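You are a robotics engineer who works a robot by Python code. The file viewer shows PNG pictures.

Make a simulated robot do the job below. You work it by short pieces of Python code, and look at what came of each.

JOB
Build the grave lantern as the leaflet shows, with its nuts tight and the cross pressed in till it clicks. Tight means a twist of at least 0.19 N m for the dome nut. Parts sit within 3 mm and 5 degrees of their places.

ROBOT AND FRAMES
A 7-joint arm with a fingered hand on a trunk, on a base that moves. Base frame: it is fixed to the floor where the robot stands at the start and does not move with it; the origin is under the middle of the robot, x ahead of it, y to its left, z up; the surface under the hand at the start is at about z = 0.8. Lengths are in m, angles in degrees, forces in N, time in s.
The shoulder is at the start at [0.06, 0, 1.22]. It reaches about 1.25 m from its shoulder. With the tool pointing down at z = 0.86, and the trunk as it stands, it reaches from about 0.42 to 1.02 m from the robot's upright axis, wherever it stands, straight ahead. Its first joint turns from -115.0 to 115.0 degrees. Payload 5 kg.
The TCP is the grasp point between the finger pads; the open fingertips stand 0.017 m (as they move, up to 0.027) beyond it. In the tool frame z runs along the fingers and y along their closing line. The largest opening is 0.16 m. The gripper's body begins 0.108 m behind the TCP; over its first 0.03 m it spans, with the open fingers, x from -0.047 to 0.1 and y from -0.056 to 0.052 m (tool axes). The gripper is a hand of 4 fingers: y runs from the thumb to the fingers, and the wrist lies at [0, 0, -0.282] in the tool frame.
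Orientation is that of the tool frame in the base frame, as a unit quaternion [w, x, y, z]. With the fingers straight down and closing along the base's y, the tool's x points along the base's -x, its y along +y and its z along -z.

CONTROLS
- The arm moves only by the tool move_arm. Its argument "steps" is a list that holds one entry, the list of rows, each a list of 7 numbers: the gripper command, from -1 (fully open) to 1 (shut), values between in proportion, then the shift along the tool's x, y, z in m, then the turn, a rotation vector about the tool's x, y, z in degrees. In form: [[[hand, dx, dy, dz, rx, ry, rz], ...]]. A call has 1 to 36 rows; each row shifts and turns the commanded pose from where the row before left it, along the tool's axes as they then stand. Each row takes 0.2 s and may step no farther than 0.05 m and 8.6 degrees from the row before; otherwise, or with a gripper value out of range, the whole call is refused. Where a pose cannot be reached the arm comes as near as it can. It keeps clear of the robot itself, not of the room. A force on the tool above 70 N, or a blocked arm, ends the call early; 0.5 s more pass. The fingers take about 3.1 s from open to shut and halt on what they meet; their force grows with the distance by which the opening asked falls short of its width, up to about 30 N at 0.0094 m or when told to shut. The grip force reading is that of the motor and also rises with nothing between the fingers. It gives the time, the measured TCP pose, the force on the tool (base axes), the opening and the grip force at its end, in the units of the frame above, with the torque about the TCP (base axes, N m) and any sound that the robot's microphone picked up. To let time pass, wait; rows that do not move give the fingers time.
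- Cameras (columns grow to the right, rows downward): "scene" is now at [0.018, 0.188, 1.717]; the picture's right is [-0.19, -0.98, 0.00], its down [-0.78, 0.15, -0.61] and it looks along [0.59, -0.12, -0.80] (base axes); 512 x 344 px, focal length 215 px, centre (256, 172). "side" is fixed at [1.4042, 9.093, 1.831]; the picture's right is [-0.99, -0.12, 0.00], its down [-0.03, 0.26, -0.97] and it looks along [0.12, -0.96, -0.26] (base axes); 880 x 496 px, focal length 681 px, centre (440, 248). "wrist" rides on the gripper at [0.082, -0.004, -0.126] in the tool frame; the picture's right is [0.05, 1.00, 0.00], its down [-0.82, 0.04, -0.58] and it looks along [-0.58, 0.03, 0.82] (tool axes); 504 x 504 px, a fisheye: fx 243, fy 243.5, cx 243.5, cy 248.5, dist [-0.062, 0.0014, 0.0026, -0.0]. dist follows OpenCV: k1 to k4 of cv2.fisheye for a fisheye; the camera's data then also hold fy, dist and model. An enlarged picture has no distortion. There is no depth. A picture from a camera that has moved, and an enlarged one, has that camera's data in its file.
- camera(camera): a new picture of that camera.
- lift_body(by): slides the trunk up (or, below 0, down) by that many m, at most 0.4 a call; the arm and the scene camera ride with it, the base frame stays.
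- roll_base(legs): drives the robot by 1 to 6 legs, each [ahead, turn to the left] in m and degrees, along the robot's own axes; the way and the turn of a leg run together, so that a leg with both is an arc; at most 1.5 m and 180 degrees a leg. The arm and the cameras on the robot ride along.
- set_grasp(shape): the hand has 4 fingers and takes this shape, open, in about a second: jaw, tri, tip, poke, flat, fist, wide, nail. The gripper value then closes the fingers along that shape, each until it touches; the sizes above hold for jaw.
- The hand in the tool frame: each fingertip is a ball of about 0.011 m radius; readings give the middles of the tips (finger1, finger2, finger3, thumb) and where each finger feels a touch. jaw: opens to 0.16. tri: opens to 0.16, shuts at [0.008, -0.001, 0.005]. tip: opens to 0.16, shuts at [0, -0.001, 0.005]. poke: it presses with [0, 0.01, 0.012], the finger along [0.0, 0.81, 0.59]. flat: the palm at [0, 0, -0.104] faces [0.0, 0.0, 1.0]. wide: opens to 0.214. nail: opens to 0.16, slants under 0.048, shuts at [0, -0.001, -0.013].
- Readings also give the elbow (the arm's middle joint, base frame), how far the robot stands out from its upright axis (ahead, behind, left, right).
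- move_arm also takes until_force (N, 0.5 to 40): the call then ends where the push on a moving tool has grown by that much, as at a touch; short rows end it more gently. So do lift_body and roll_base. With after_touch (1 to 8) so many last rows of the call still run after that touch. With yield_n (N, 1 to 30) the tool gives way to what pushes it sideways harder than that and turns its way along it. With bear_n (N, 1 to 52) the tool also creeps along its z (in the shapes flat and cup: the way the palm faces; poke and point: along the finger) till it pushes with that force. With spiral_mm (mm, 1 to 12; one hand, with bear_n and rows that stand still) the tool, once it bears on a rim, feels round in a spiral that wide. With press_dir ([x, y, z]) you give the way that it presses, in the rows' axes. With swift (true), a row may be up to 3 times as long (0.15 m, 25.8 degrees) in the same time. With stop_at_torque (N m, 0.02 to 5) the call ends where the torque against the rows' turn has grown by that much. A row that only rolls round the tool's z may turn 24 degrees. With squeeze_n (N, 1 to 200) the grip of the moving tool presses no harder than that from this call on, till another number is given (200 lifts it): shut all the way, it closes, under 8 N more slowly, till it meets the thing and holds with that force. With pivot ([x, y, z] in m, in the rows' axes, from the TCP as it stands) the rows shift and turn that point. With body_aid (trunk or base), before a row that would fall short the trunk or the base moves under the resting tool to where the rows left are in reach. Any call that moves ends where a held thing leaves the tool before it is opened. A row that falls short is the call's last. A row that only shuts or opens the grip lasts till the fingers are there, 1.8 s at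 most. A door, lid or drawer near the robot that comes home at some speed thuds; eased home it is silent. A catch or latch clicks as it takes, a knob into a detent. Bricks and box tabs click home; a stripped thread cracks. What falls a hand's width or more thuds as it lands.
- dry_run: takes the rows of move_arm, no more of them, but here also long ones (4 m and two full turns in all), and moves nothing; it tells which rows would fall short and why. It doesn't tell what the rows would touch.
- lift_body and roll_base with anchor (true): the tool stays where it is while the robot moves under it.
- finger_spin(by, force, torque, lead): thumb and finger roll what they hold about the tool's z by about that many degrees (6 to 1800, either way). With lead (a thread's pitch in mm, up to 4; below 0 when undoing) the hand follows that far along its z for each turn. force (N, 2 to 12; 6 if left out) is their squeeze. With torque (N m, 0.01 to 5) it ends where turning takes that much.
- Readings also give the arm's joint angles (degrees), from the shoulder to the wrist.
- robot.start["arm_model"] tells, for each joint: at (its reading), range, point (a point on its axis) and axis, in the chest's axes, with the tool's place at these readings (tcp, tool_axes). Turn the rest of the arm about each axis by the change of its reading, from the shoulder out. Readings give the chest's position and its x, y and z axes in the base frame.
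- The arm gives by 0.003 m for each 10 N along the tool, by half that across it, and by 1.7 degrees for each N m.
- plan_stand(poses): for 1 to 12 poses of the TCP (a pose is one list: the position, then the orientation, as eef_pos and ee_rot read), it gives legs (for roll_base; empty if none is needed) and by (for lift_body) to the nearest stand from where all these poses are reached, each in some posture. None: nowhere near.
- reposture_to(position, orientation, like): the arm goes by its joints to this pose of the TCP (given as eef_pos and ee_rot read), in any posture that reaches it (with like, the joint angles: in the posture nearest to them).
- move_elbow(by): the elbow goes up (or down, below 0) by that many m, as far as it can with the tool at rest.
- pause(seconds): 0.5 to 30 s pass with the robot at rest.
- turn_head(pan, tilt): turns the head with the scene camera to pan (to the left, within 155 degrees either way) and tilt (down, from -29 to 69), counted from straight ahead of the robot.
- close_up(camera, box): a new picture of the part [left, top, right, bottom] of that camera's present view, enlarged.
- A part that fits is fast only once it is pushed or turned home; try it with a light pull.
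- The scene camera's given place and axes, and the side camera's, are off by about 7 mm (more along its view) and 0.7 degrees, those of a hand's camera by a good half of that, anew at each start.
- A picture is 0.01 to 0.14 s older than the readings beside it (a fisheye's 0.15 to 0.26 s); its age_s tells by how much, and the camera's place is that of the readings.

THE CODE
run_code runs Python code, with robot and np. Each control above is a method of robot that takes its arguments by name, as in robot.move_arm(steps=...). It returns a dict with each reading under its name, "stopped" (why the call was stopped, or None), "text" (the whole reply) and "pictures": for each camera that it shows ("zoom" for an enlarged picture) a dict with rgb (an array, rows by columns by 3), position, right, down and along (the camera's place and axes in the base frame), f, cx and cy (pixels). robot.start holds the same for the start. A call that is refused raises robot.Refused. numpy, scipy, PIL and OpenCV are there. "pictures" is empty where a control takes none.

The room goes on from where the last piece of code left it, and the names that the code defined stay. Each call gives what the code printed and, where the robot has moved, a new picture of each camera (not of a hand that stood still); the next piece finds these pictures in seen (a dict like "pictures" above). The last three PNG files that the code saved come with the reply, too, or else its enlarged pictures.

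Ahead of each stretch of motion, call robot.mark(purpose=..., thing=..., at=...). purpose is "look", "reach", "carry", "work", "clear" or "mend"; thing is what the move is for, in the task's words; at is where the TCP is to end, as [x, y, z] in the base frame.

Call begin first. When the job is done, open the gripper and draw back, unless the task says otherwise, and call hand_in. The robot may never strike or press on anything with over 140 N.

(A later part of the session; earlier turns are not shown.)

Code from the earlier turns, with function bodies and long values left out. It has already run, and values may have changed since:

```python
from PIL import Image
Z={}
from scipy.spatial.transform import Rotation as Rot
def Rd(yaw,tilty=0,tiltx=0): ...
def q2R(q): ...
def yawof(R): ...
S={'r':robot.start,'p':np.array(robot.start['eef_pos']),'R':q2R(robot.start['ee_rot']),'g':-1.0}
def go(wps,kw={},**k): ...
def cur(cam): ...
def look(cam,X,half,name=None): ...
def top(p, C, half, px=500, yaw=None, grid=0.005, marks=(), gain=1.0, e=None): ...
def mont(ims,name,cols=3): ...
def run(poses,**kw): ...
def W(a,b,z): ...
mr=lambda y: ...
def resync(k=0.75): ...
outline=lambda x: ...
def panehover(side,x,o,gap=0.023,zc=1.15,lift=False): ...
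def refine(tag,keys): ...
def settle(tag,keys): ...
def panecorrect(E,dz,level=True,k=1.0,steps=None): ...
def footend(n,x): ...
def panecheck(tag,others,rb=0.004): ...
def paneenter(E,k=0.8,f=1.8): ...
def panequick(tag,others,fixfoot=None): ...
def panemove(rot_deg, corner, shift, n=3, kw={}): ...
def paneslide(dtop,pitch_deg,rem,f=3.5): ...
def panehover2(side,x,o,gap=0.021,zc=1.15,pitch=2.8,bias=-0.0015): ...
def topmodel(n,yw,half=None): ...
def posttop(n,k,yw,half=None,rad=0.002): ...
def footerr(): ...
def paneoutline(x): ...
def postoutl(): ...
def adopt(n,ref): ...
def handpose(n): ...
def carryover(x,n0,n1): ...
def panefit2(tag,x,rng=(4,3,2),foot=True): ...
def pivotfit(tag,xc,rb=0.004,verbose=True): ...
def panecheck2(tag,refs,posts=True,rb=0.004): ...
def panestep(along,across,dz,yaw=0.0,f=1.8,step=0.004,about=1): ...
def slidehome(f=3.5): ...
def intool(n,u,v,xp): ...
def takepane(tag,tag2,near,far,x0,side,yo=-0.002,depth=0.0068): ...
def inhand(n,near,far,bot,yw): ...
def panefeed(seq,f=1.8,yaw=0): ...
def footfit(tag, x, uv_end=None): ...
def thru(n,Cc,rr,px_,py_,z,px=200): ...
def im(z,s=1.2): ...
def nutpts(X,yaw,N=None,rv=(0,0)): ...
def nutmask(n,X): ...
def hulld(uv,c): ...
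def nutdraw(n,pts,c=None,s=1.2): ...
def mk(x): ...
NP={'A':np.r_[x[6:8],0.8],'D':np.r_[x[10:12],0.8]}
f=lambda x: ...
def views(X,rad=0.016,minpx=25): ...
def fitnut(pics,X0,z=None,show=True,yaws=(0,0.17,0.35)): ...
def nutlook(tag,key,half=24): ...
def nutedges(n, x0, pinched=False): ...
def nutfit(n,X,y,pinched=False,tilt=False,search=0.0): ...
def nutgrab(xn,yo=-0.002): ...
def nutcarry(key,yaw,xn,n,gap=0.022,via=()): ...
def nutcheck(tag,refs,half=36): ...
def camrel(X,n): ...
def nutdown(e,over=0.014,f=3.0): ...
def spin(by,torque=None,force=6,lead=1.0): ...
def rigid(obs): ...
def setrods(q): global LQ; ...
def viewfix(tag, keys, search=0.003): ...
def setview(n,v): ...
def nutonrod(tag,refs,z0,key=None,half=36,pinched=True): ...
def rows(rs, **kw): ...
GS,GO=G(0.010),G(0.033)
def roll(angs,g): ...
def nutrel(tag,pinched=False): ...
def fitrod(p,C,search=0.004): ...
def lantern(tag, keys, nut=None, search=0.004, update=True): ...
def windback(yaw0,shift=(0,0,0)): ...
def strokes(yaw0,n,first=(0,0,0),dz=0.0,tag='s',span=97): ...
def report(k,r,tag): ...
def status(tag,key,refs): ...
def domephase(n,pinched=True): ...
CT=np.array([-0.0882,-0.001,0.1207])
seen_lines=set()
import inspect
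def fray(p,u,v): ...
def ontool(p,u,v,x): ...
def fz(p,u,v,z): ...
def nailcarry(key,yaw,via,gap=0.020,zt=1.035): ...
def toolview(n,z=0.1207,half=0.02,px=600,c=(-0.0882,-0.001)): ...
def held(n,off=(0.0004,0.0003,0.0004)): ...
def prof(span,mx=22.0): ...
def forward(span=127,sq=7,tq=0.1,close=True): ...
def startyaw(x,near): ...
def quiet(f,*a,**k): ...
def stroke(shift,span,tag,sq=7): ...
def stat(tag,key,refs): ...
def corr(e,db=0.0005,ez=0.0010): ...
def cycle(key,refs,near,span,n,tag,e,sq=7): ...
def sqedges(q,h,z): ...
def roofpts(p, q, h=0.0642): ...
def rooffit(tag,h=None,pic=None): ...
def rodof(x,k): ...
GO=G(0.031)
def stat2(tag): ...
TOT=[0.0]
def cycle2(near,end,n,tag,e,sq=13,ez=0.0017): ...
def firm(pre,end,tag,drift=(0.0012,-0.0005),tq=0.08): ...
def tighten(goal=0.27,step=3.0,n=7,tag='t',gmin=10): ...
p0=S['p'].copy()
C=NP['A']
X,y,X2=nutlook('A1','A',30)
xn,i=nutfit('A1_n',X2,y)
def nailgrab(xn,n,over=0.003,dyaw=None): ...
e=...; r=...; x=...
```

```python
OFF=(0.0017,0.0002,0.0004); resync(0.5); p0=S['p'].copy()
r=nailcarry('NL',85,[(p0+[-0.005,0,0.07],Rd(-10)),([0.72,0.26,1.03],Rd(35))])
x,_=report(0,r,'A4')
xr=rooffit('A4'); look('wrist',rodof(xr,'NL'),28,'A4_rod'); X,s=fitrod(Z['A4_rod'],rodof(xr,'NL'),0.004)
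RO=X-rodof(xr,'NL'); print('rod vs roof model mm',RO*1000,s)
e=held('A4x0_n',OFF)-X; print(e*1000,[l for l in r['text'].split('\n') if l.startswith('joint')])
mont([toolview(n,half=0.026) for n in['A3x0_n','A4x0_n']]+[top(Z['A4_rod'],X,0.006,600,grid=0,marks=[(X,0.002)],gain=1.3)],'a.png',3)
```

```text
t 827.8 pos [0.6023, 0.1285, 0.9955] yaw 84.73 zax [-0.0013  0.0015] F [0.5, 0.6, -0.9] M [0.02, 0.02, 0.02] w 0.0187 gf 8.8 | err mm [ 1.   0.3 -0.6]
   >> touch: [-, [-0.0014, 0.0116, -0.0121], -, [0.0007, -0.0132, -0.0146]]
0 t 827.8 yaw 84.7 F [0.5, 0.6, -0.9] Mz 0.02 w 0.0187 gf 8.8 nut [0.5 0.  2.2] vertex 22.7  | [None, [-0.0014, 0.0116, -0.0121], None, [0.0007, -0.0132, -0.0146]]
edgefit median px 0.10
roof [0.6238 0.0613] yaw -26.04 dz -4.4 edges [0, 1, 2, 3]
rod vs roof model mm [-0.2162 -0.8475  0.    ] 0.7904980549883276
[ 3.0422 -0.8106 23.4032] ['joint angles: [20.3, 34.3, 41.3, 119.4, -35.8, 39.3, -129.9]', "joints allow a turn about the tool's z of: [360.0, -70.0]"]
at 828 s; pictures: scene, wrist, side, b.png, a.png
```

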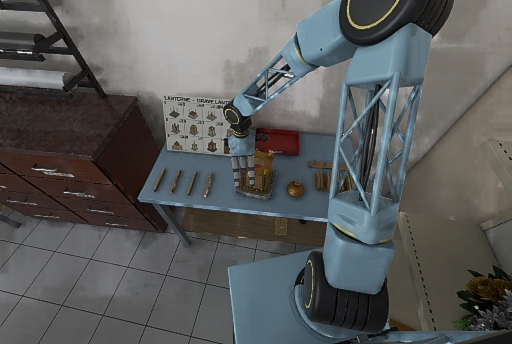

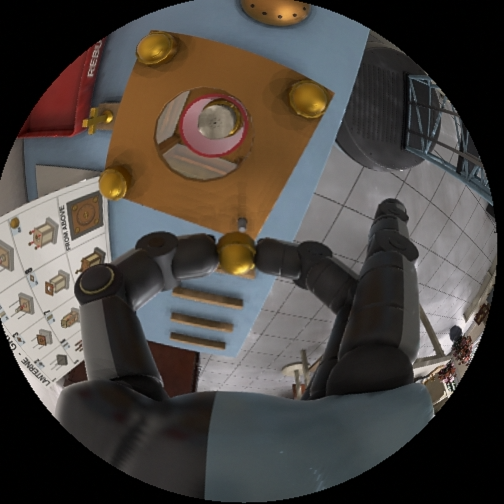

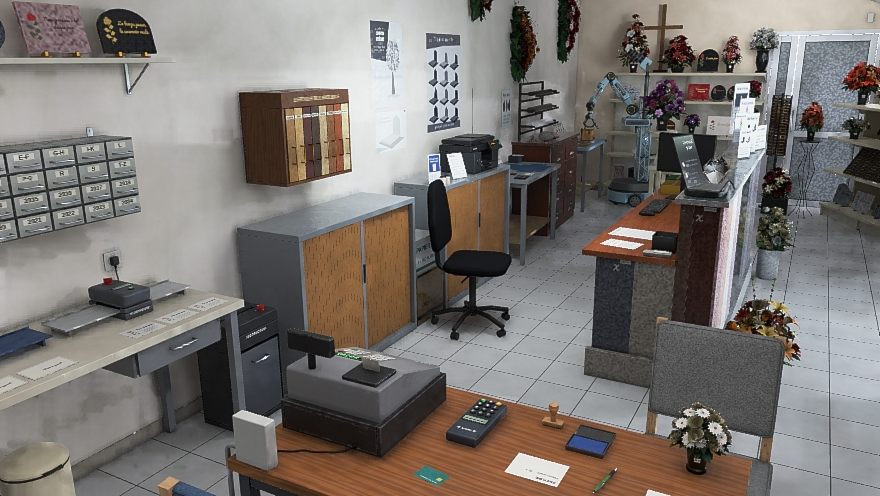

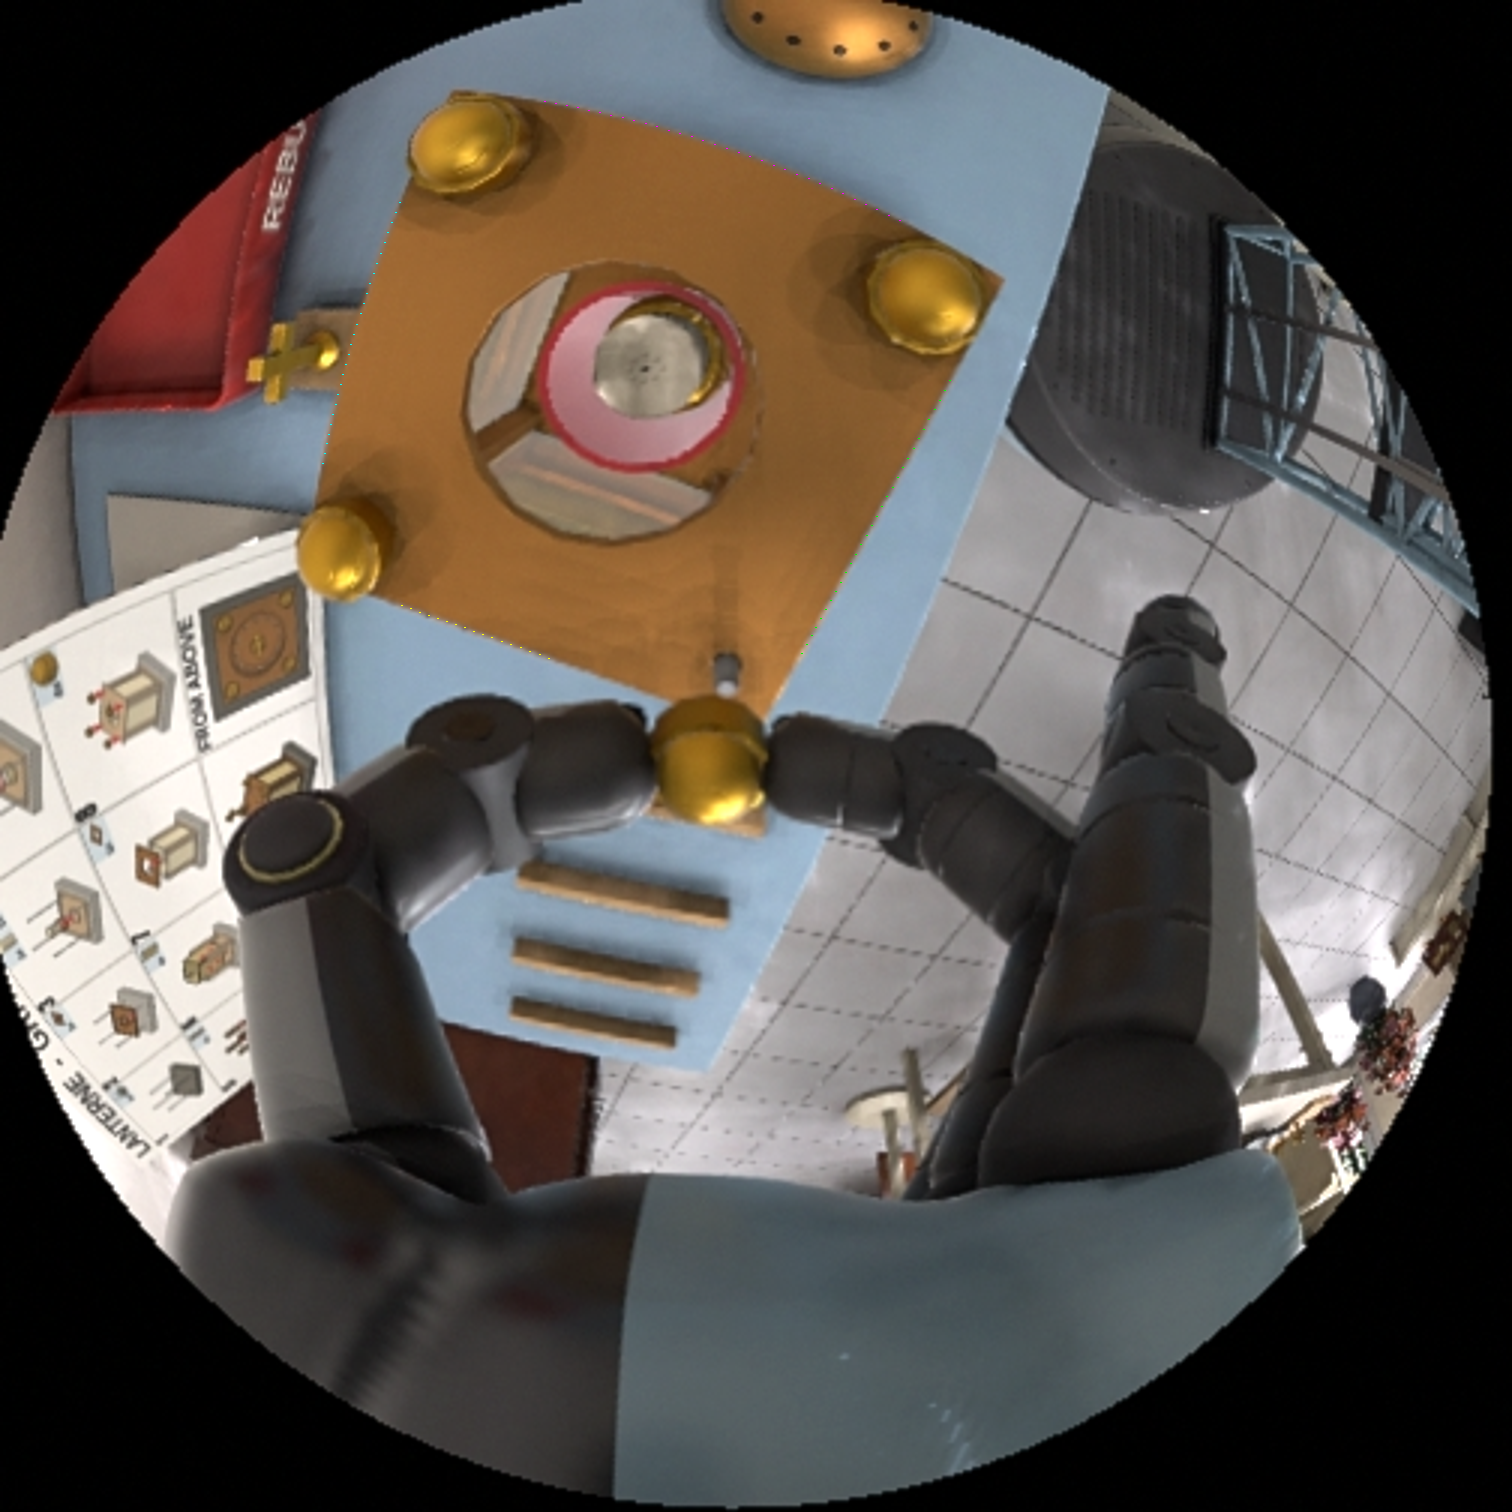

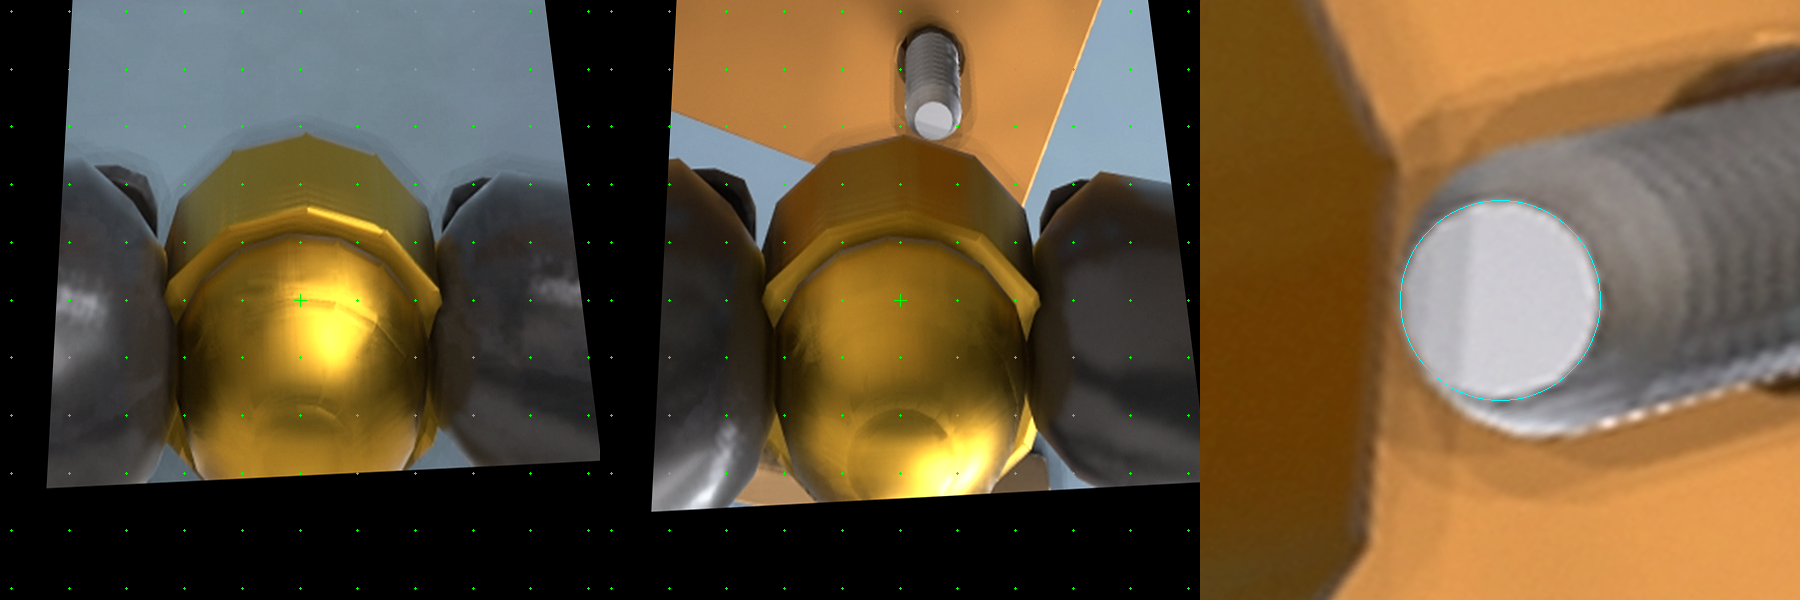

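```python
RO=np.array([-0.0002,-0.0004,0]); e=held('A4x0_n',OFF)-rodof(xr,'NL')-RO; print(e*1000)
p0=S['p'].copy()
r=run([(p0-np.r_[e[:2],0]*min(1,(i+1)/2)+[0,0,-h],S['R'],S['g']) for i,h in enumerate([0.004,0.008,0.011,0.013])],until_force=3)
x,_=report(0,r,'A5'); xr=rooffit('A5'); e=held('A5x0_n',OFF)-rodof(xr,'NL')-RO; print('nut minus rod',e*1000)
if np.abs(e[:2]).max()<0.002 and not r['stopped']:
    p0=S['p'].copy()
    r=run([(p0-np.r_[e[:2],0]*0.8*min(1,(i+1)/2)+[0,0,-h],S['R'],S['g']) for i,h in enumerate(e[2]+np.array([-0.005,-0.003,-0.001,0.001,0.0025,0.004,0.0055,0.007,0.0085]))],until_force=3)
    x,_=report(0,r,'A6'); xr=rooffit('A6'); e=held('A6x0_n',OFF)-rodof(xr,'NL')-RO; print('nut minus rod',e*1000)
    mont([toolview(n,half=0.026) for n in['A5x0_n','A6x0_n']],'a.png',3)
Image.new('RGB',(8,8)).save('b.png')
```

```text
[ 3.0261 -1.2581 23.4032]
t 829.1 pos [0.5994, 0.1286, 0.9838] yaw 84.73 zax [0. 0.] F [-0.2, 0.5, -0.9] M [0.04, 0.0, 0.01] w 0.0187 gf 9.3 | err mm [ 1.1 -0.9  0.7]
   >> touch: [-, [-0.0004, 0.011, -0.0128], -, [0.0015, -0.0125, -0.0141]]
0 t 829.1 yaw 84.7 F [-0.2, 0.5, -0.9] Mz 0.01 w 0.0187 gf 9.3 nut [-0.2  0.   2.6] vertex 22.6  | [None, [-0.0004, 0.011, -0.0128], None, [0.0015, -0.0125, -0.0141]]
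edgefit median px 0.10
roof [0.6234 0.061 ] yaw -25.90 dz 1.2 edges [0, 1, 2, 3]
nut minus rod [-1.0349  0.7166  6.7931]
t 831.1 pos [0.5988, 0.1301, 0.9739] yaw 84.73 zax [-0.0013  0.0015] F [-0.7, -2.4, -1.1] M [0.05, 0.02, 0.0] w 0.015 gf 9.0 | err mm [-0.3  1.2  0. ]
   >> touch: [-, [-0.0002, 0.0099, -0.0117], -, [-0.0002, -0.0129, -0.0141]]
   >> stopped in row 8: the force on the tool changed by as much as was asked; the commanded pose now lies on the row's line, as far along as the tool got
0 t 831.1 yaw 84.7 F [-0.7, -2.4, -1.1] Mz 0.0 w 0.015 gf 9.0 nut [ 1.9 -0.4  1.5] vertex 19.5 stopped in row 8: the force on the tool changed by as much as was aske | [None, [-0.0002, 0.0099, -0.0117], None, [-0.0002, -0.0129, -0.0141]]
edgefit median px 0.10
roof [0.624  0.0607] yaw -26.01 dz 0.6 edges [0, 1, 2, 3]
nut minus rod [-0.3435  0.144  -3.7319]
at 831 s; pictures: scene, wrist, side, a.png, b.png
```

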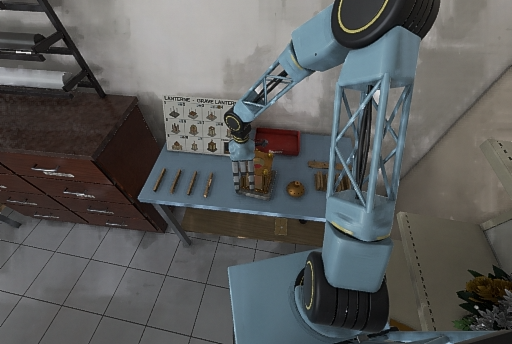

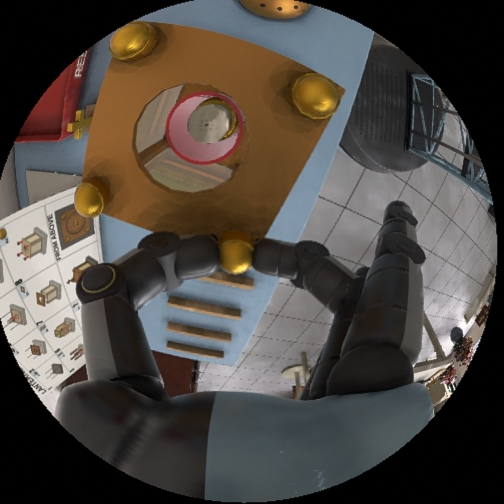

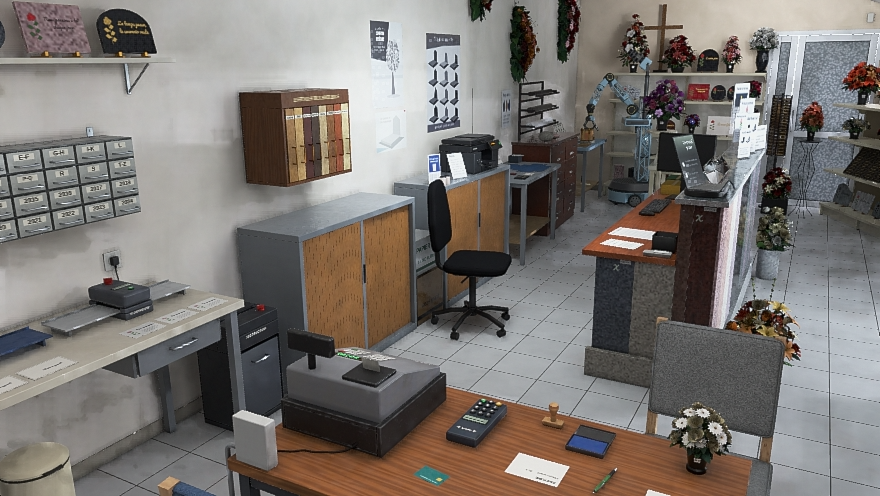

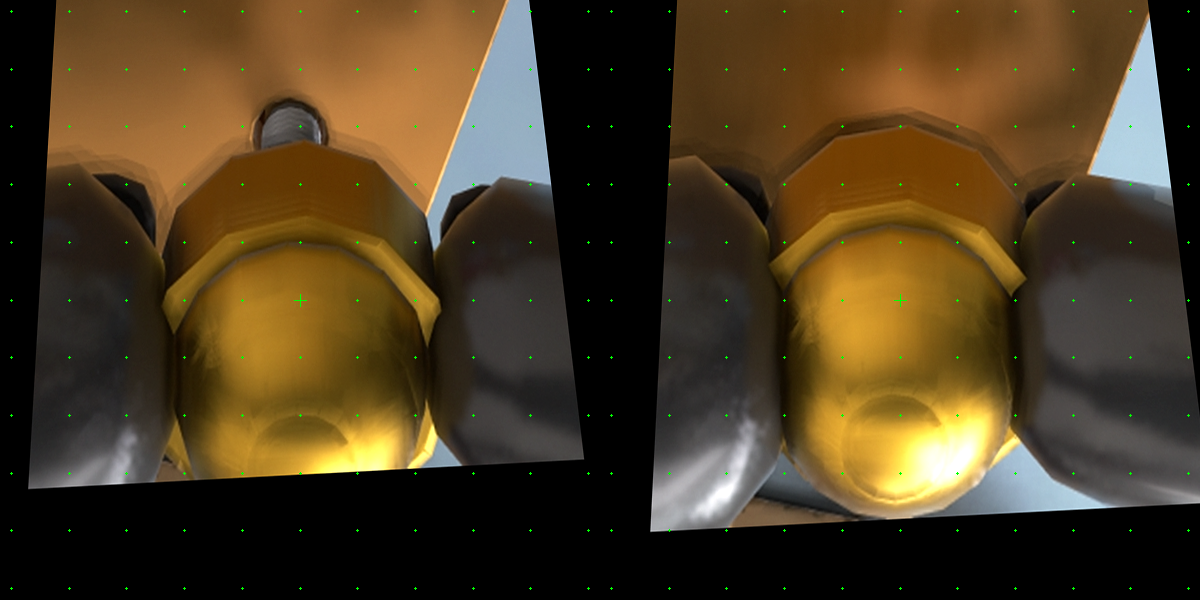

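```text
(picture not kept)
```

```python
robot.mark(purpose="work",thing="dome nut",at=[0.601,0.128,0.969])
y0=yawof(S['R']); p0=S['p'].copy(); R0_=S['R']; c=R0_.apply([0.0027,0,0]); an=np.cumsum(prof(120,8.4))
r=run([(p0+c-Rot.from_euler('z',-a,degrees=True).apply(c)*(1-0.3*a/120)+[0,0,-0.0008*min(1,a/40)],Rot.from_euler('z',-a,degrees=True)*R0_,GS) for a in an],stop_at_torque=0.09)
x,_=report(0,r,'A7'); TOT[0]=120
mont([toolview(n,half=0.026) for n in['A6x0_n','A7x0_n']],'a.png',3)
```

```text
t 834.6 pos [0.6012, 0.1282, 0.9726] yaw -35.02 zax [0.0044 0.0007] F [0.7, 5.6, 0.2] M [-0.02, 0.0, 0.01] w 0.0154 gf 8.1 | err mm [ 0.7  3.1 -0.5]
   >> touch: [-, [0.0006, 0.0121, -0.0126], -, [-0.0002, -0.0109, -0.0145]]
0 t 834.6 yaw -35.0 F [0.7, 5.6, 0.2] Mz 0.01 w 0.0154 gf 8.1 nut [-0.3  1.1  4.9] vertex 20.6  | [None, [0.0006, 0.0121, -0.0126], None, [-0.0002, -0.0109, -0.0145]]
at 835 s; pictures: scene, wrist, side, a.png
```

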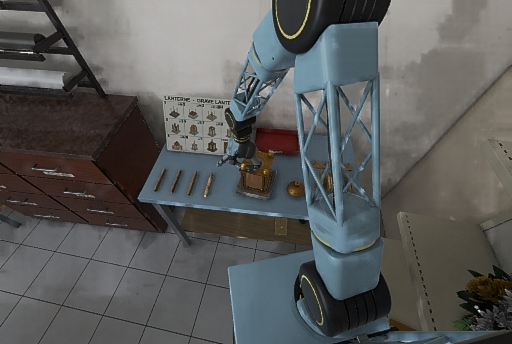

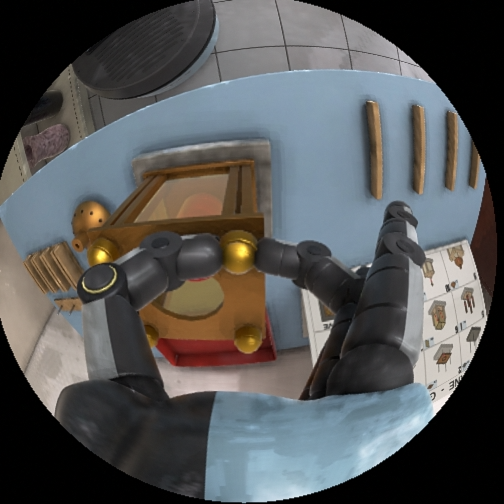

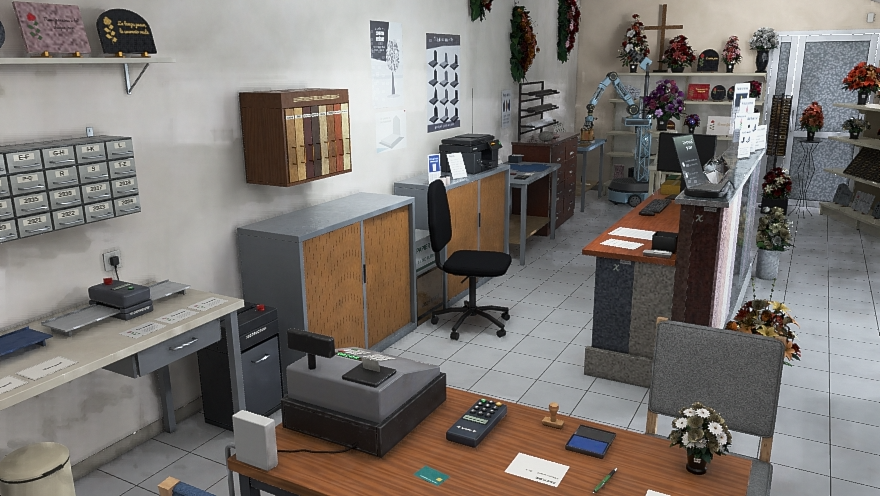

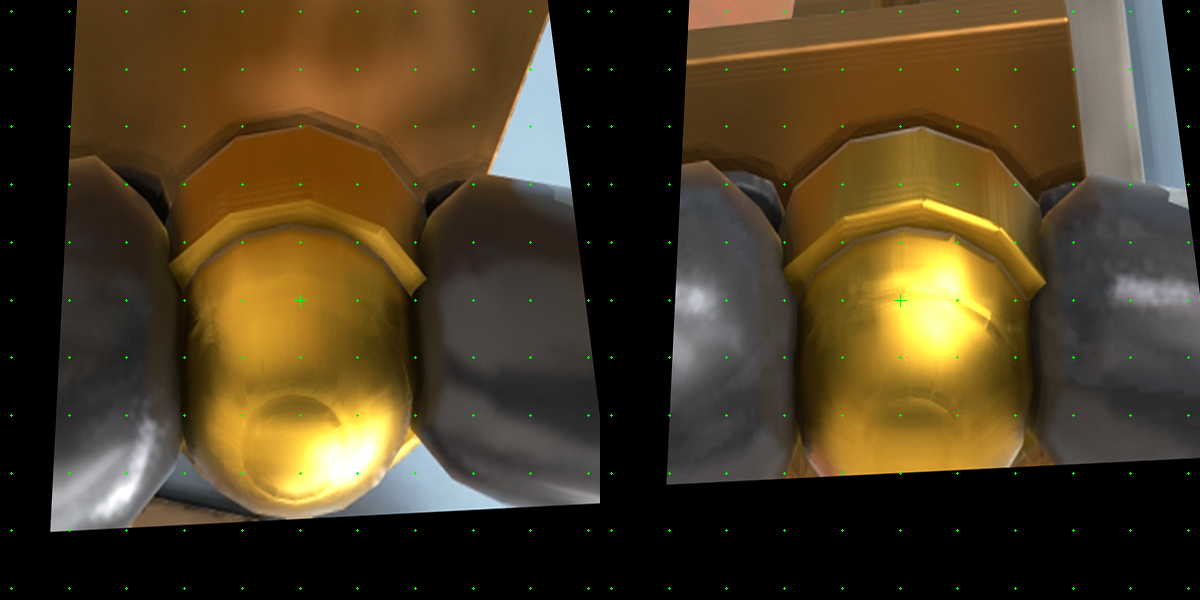

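```python
sh=S['R'].inv().apply([-0.0015,0.0026,0.0])
r=windback(startyaw(x,85),sh); x,e=stat2('A8'); Image.new('RGB',(8,8)).save('b.png')
x2,i=nutfit('A8_n',x[:3],x[3],tilt=True)
```

```text
t 838.8 pos [0.5986, 0.129, 0.9734] yaw 95.68 zax [0.0042 0.0016] F [-0.3, -0.5, 0.0] M [0.0, 0.0, 0.01] w 0.031 gf 0.0 | err mm [-0.4  1.3  0.3]
A8 open: yaw 95.6 nut [ 1.2 -0.2  2.2] vertex 20.6 base over roof 6.96 roof under cam 129.7 roof [  0.6239   0.0612 -25.7153]
edgefit median px 0.07
nut [0.6004 0.1276 0.9768] in tool mm [ 1.5563 -1.6815 -3.3787] flat vs pinch 0.0 tilt [0.1096 0.0256]
at 839 s; pictures: scene, wrist, side, a.png, b.png
```

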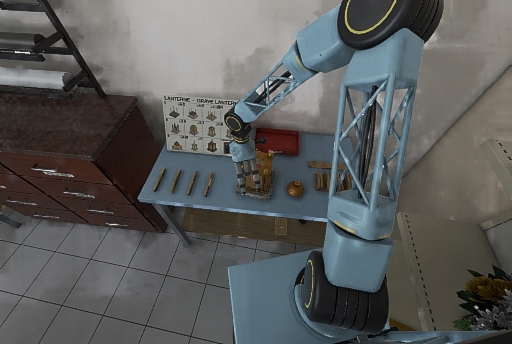

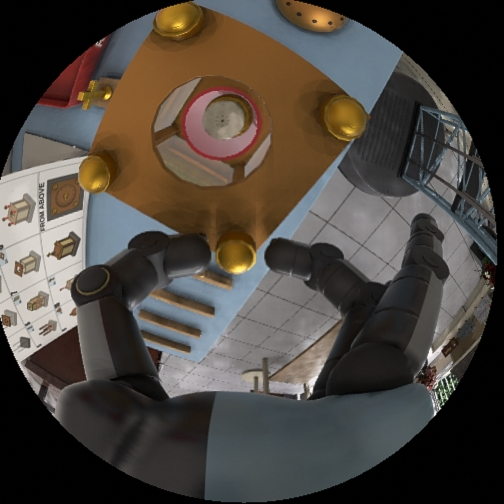

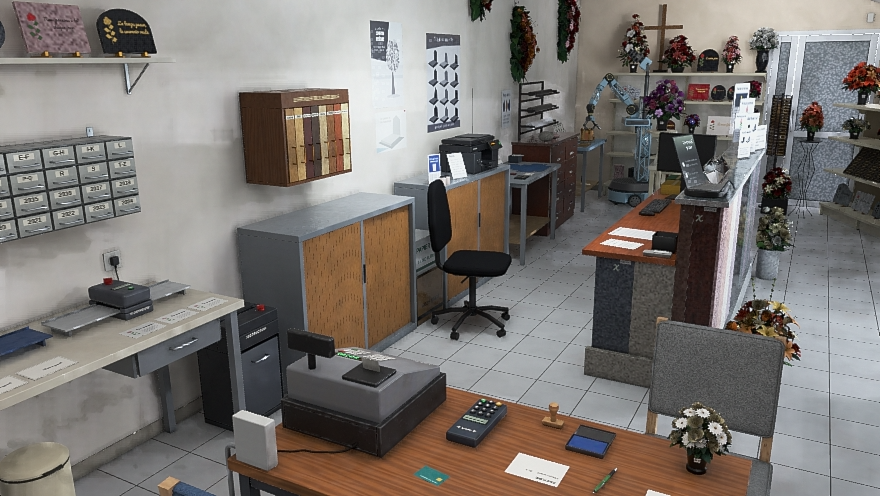

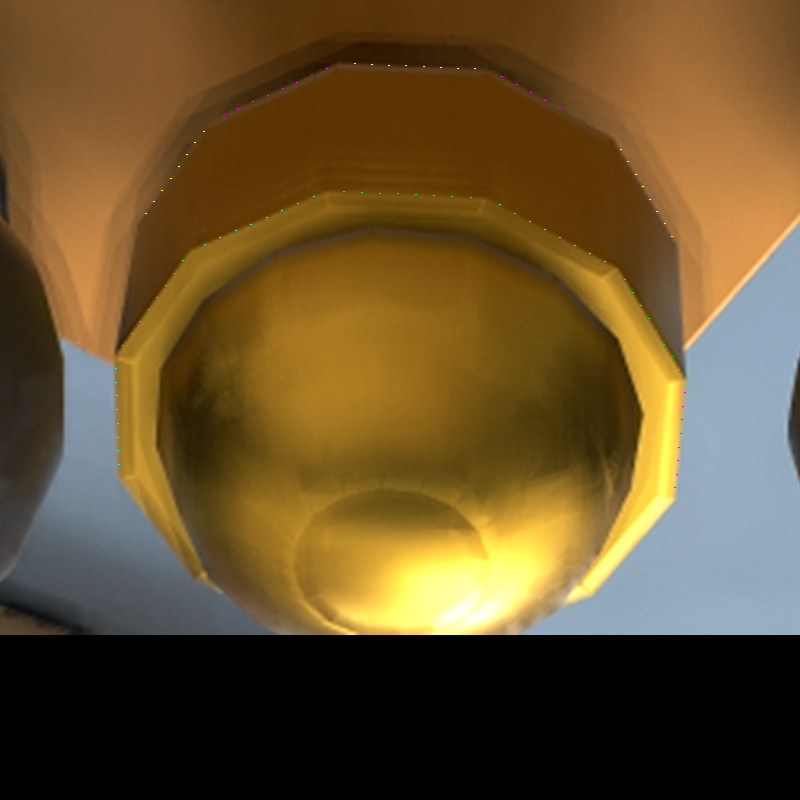

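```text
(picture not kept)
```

```python
x,e,ok=cycle2(88,-55,4,'H',e,ez=0.0017)
Image.new('RGB',(8,8)).save('b.png')
```

```text
0 t 842.5 yaw -55.3 F [3.1, 1.2, 0.3] Mz 0.02 w 0.0175 gf 13.2 nut [-2.2  0.1  5.1] vertex 18.1  | [None, [-0.0008, 0.0114, -0.0118], None, [0.0013, -0.0117, -0.0145]]
H0o open: yaw 93.1 nut [0.5 0.4 1.2] vertex 19.1 base over roof 6.54 roof under cam 128.6 roof [  0.6239   0.0606 -25.292 ]
0 t 849.6 yaw -55.4 F [2.0, 2.5, -0.4] Mz 0.02 w 0.0187 gf 12.7 nut [-1.8  1.4  4.1] vertex 24.6  | [None, [-0.0001, 0.0119, -0.0127], None, [0.0, -0.011, -0.0141]]
H1o open: yaw 99.6 nut [ 0.8 -0.3  1.3] vertex 24.8 base over roof 6.28 roof under cam 128.4 roof [  0.6236   0.0611 -25.6143]
0 t 856.7 yaw -55.3 F [0.1, 2.0, -0.2] Mz 0.02 w 0.0183 gf 12.8 nut [-2.1  0.8  4.8] vertex 8.8  | [None, [-0.0004, 0.0115, -0.012], None, [0.0003, -0.0119, -0.0135]]
H2o open: yaw 83.8 nut [ 0.2 -0.4  1.1] vertex 13.1 base over roof 5.85 roof under cam 127.7 roof [  0.6277   0.0631 -22.5697]
0 t 863.4 yaw -55.4 F [3.5, 0.6, 0.2] Mz 0.01 w 0.0164 gf 13.0 nut [-1.2  0.4  5.4] vertex 24.9  | [None, [0.0002, 0.011, -0.0107], None, [-0.0006, -0.0114, -0.0138]]
H3o open: yaw 99.9 nut [ 1.1 -0.5  1.4] vertex 25.1 base over roof 5.70 roof under cam 127.8 roof [  0.6255   0.0609 -25.5863]
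total [np.float64(712.0036622863558)]
at 867 s; pictures: scene, wrist, side, a.png, b.png
```

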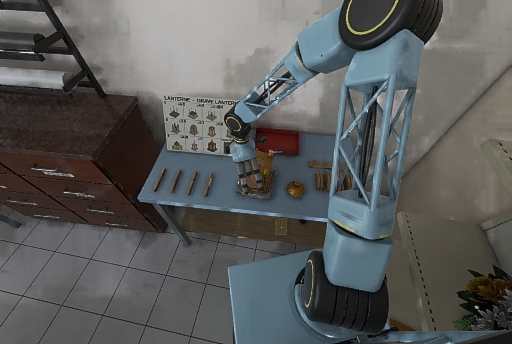

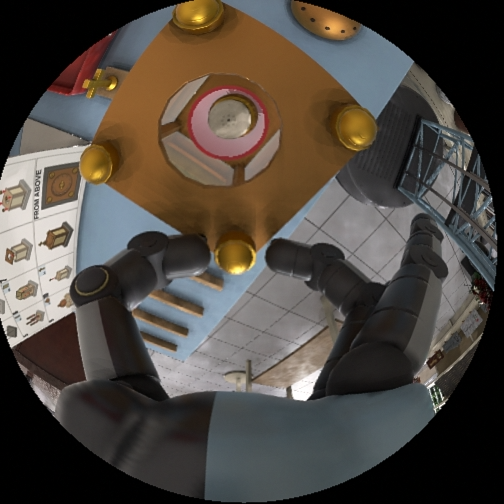

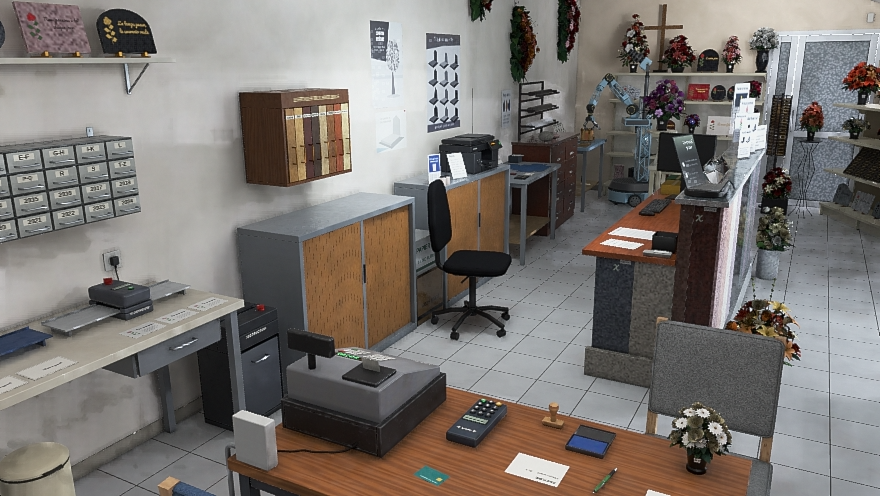

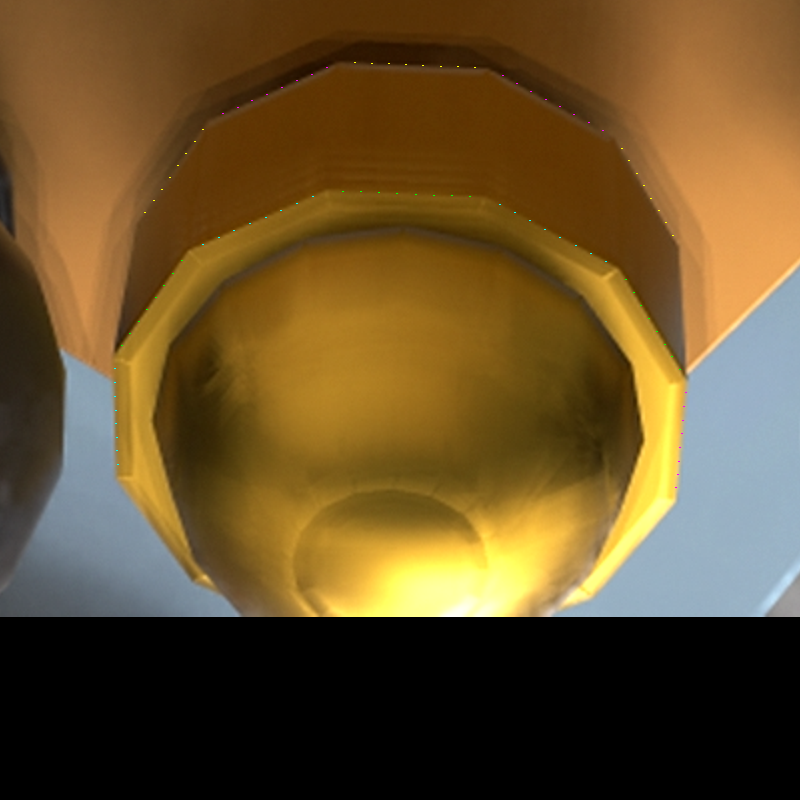

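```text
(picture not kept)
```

```python
x,e,ok=cycle2(88,-55,5,'I',e,ez=0.0018)
Image.new('RGB',(8,8)).save('b.png')
```

```text
0 t 870.8 yaw -55.4 F [1.8, 3.6, -0.7] Mz 0.03 w 0.0194 gf 12.7 nut [-2.7  1.5  5.6] vertex 9.8  | [None, [0.0004, 0.012, -0.013], None, [-0.0008, -0.0109, -0.0146]]
I0o open: yaw 84.8 nut [ 0.3 -0.5  1.7] vertex 9.7 base over roof 5.08 roof under cam 127.8 roof [  0.6231   0.0608 -25.8447]
0 t 878.2 yaw -55.4 F [0.3, 4.5, 0.5] Mz 0.04 w 0.0186 gf 13.2 nut [-2.3  1.9  6. ] vertex 25.4  | [None, [0.0, 0.0116, -0.0117], None, [0.0, -0.0109, -0.0143]]
I1o open: yaw 100.4 nut [-0.2 -1.3  2.3] vertex 29.6 base over roof 4.59 roof under cam 127.9 roof [  0.6283   0.0632 -21.718 ]
0 t 885.4 yaw -55.7 F [-0.3, 2.9, -1.4] Mz 0.02 w 0.0198 gf 13.0 nut [-1.3  1.3  5.3] vertex 9.9  | [None, [-0.0004, 0.0116, -0.0129], None, [0.0005, -0.0111, -0.0135]]
I2o open: yaw 84.9 nut [-0.9  1.1  1.4] vertex 10.0 base over roof 4.40 roof under cam 126.7 roof [  0.6233   0.0599 -25.8134]
0 t 892.3 yaw -55.3 F [-0.6, 4.0, 0.0] Mz 0.02 w 0.0169 gf 13.0 nut [-2.4  0.8  5.6] vertex 25.1  | [None, [0.0, 0.0112, -0.0109], None, [0.0004, -0.0123, -0.0141]]
I3o open: yaw 100.1 nut [-0.1 -0.6  1.8] vertex 25.3 base over roof 3.96 roof under cam 126.7 roof [  0.6251   0.0609 -25.9339]
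0 t 900.4 yaw -55.5 F [3.4, 4.2, -0.1] Mz 0.02 w 0.0176 gf 13.0 nut [-1.5  0.3  5.7] vertex 9.5  | [None, [-0.0001, 0.0119, -0.012], None, [-0.0002, -0.0119, -0.0139]]
I4o open: yaw 84.5 nut [-1.2 -1.   1.1] vertex 12.0 base over roof 3.32 roof under cam 125.8 roof [  0.6257   0.0611 -23.5239]
total [np.float64(1457.196440897123)]
at 904 s; pictures: scene, wrist, side, a.png, b.png
```

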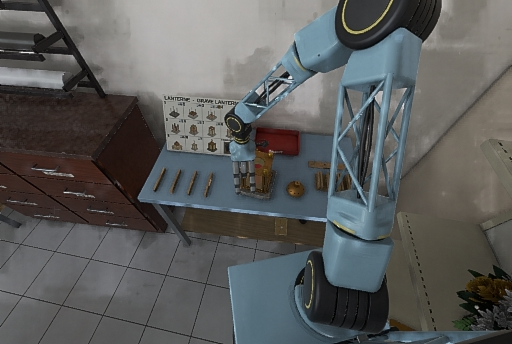

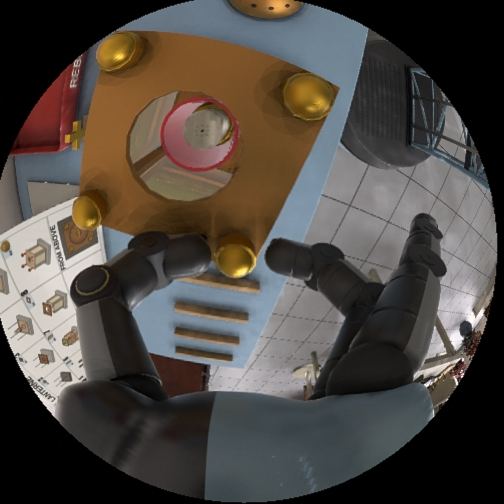

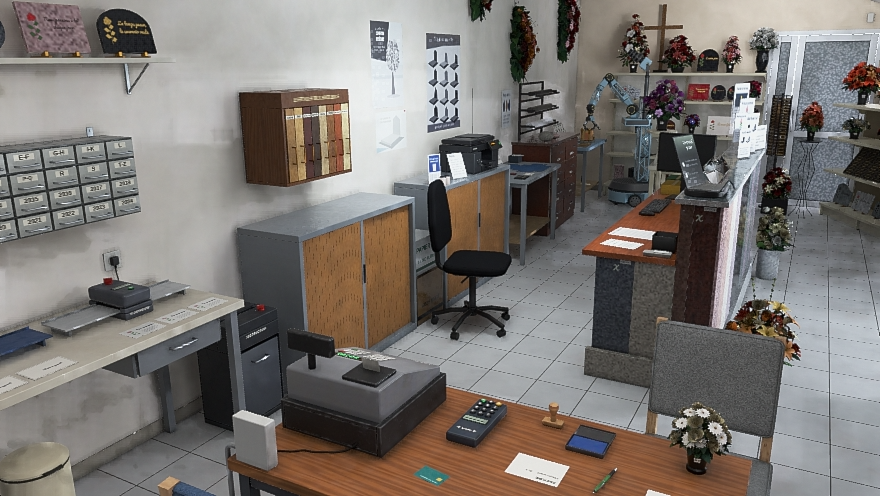

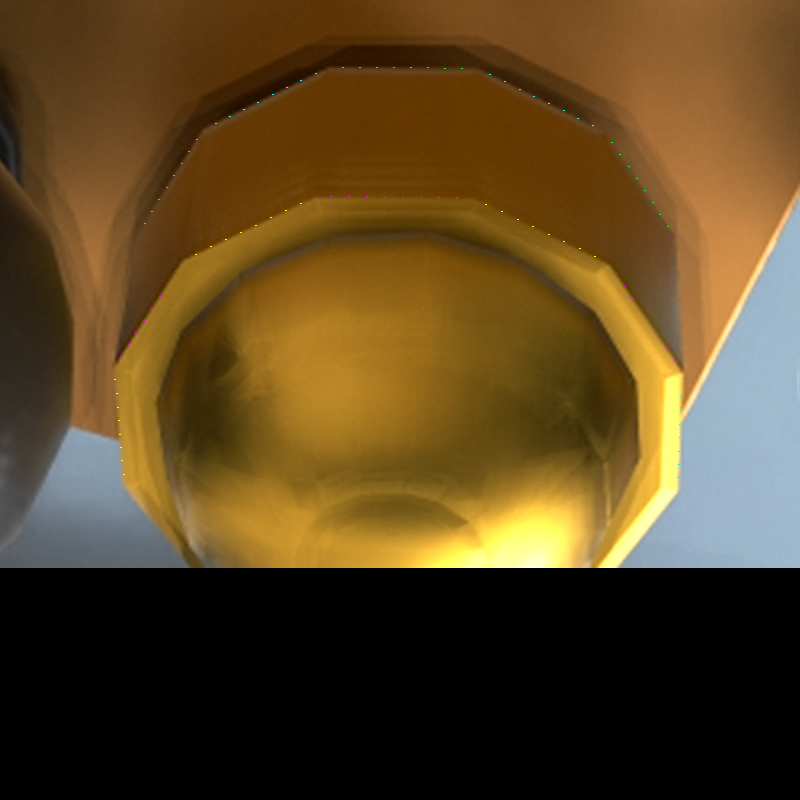

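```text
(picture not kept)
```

```python
src=inspect.getsource(firm).replace("abs(e[0])>0.0016","not -0.001<e[0]+0.73*e[2]<0.003"); exec(src)
r,x,ok=firm([-0.0008,-0.0006,-0.0003],-50,'J0',drift=(0.0003,0.001))
```

```text
0 t 906.1 yaw 84.3 F [-0.9, 0.4, 0.3] Mz -0.04 w 0.0168 gf 29.6 nut [-0.2  0.1  1.3] vertex 11.6  | [None, [0.0017, 0.0105, -0.0126], None, [-0.0008, -0.0123, -0.0151]]
0 t 910.2 yaw -50.4 F [2.8, 1.9, 0.7] Mz -0.02 w 0.0168 gf 30.0 nut [-2.1  0.3  5.4] vertex 29.2  | [None, [-0.0001, 0.0114, -0.012], None, [-0.0005, -0.0123, -0.0144]]
total [np.float64(1591.6980385915545)]
at 910 s; pictures: scene, wrist, side, a.png
```

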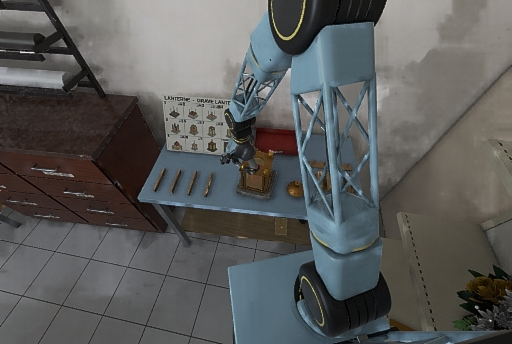

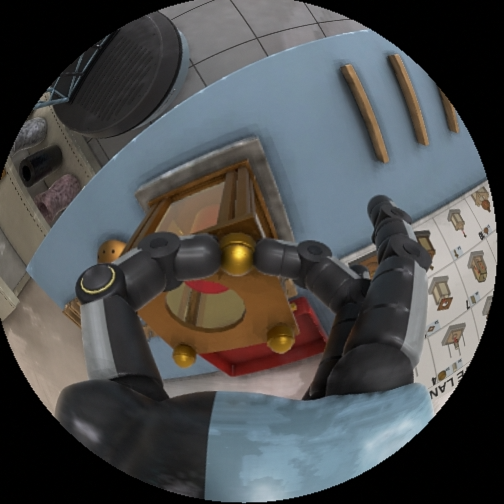

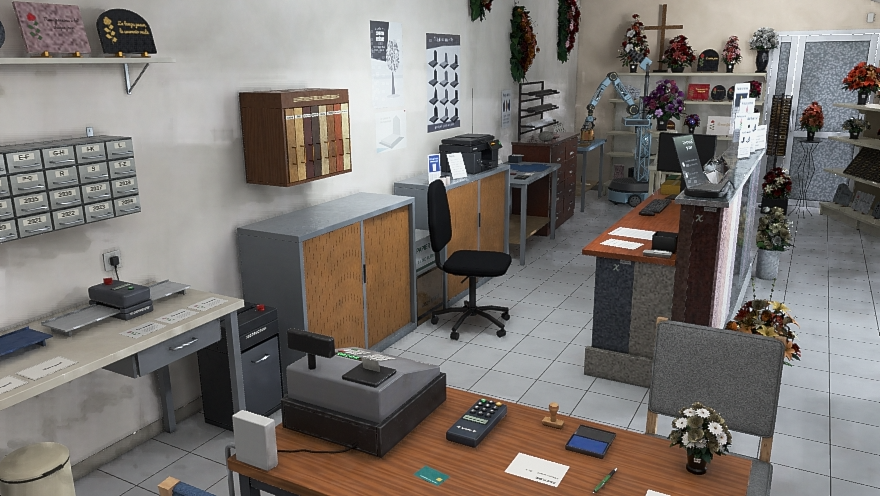

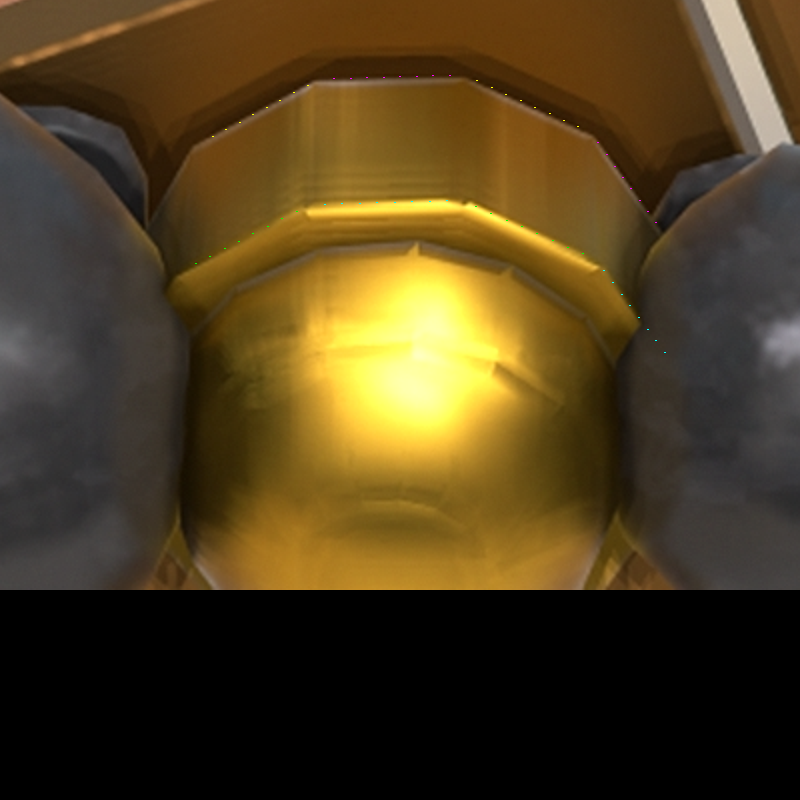

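```python
sh=S['R'].inv().apply([0.0,-0.0005,0.0002])
r=windback(startyaw(x,78),sh); x,e=stat2('J1'); Image.new('RGB',(8,8)).save('b.png')
d=np.array([e[0],e[1],e[2]-0.0015]); pre=np.where(np.abs(d)>[0.0007,0.0009,0.0007],d*0.8,0); print(pre)
src=src.replace("prof(span,8.4)","prof(span,mx)").replace("tq=0.08)","tq=0.08,mx=8.4)"); exec(src)
if np.linalg.norm(r['contact_force'])<2.5 and np.abs(e).max()<0.0035: r,x,ok=firm(pre,-20,'J2',drift=(0.0006,0.001),mx=4.5,tq=0.09)
```

```text
t 913.5 pos [0.5997, 0.1278, 0.9699] yaw 74.31 zax [ 0.004 -0.002] F [-0.2, 0.4, -0.2] M [-0.01, 0.02, 0.05] w 0.031 gf 0.0 | err mm [ 0.2  0.9 -0.3]
J1 open: yaw 74.2 nut [0.7 0.6 2.1] vertex 1.1 base over roof 3.16 roof under cam 126.0 roof [  0.6259   0.0619 -23.668 ]
[0.0006 0.     0.    ]
0 t 915.5 yaw 74.1 F [-0.9, 0.5, 0.1] Mz 0.02 w 0.0173 gf 30.1 nut [0.8 0.2 1.4] vertex 26.9  | [None, [-0.0006, 0.0108, -0.0125], None, [0.0009, -0.0135, -0.0143]]
0 t 918.6 yaw 28.7 F [-0.9, 0.6, -0.5] Mz 0.11 w 0.0168 gf 29.8 nut [1.  0.5 1. ] vertex 12.9 stopped in row 12: the torque grew by the amount asked; the commanded  | [None, [-0.0008, 0.0098, -0.0126], None, [0.0008, -0.0122, -0.0145]]
total [np.float64(1637.1894890579035)]
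at 919 s; pictures: scene, wrist, side, b.png, a.png
```

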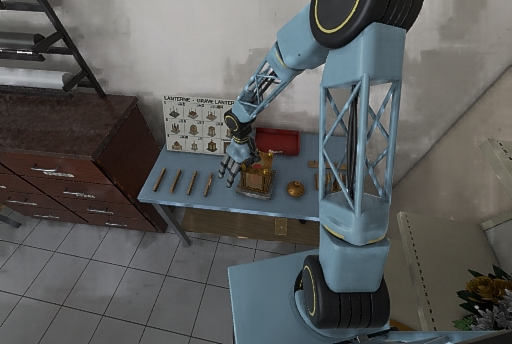

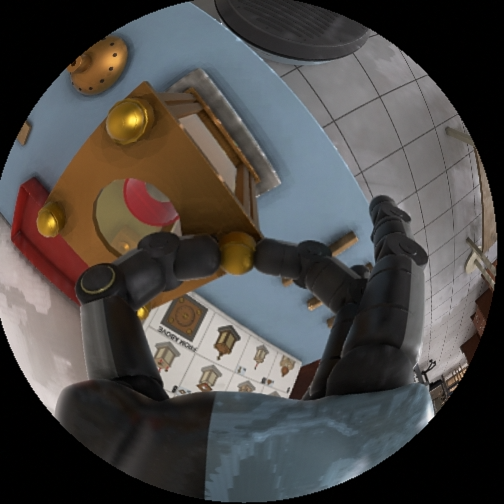

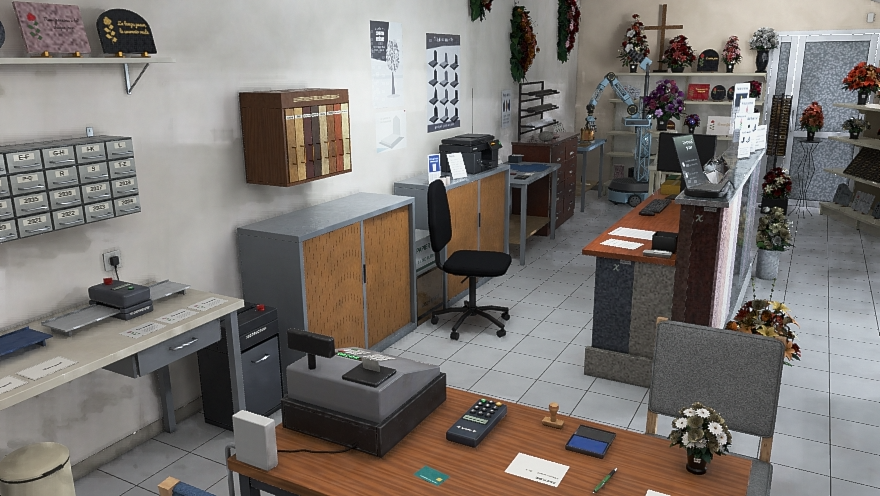

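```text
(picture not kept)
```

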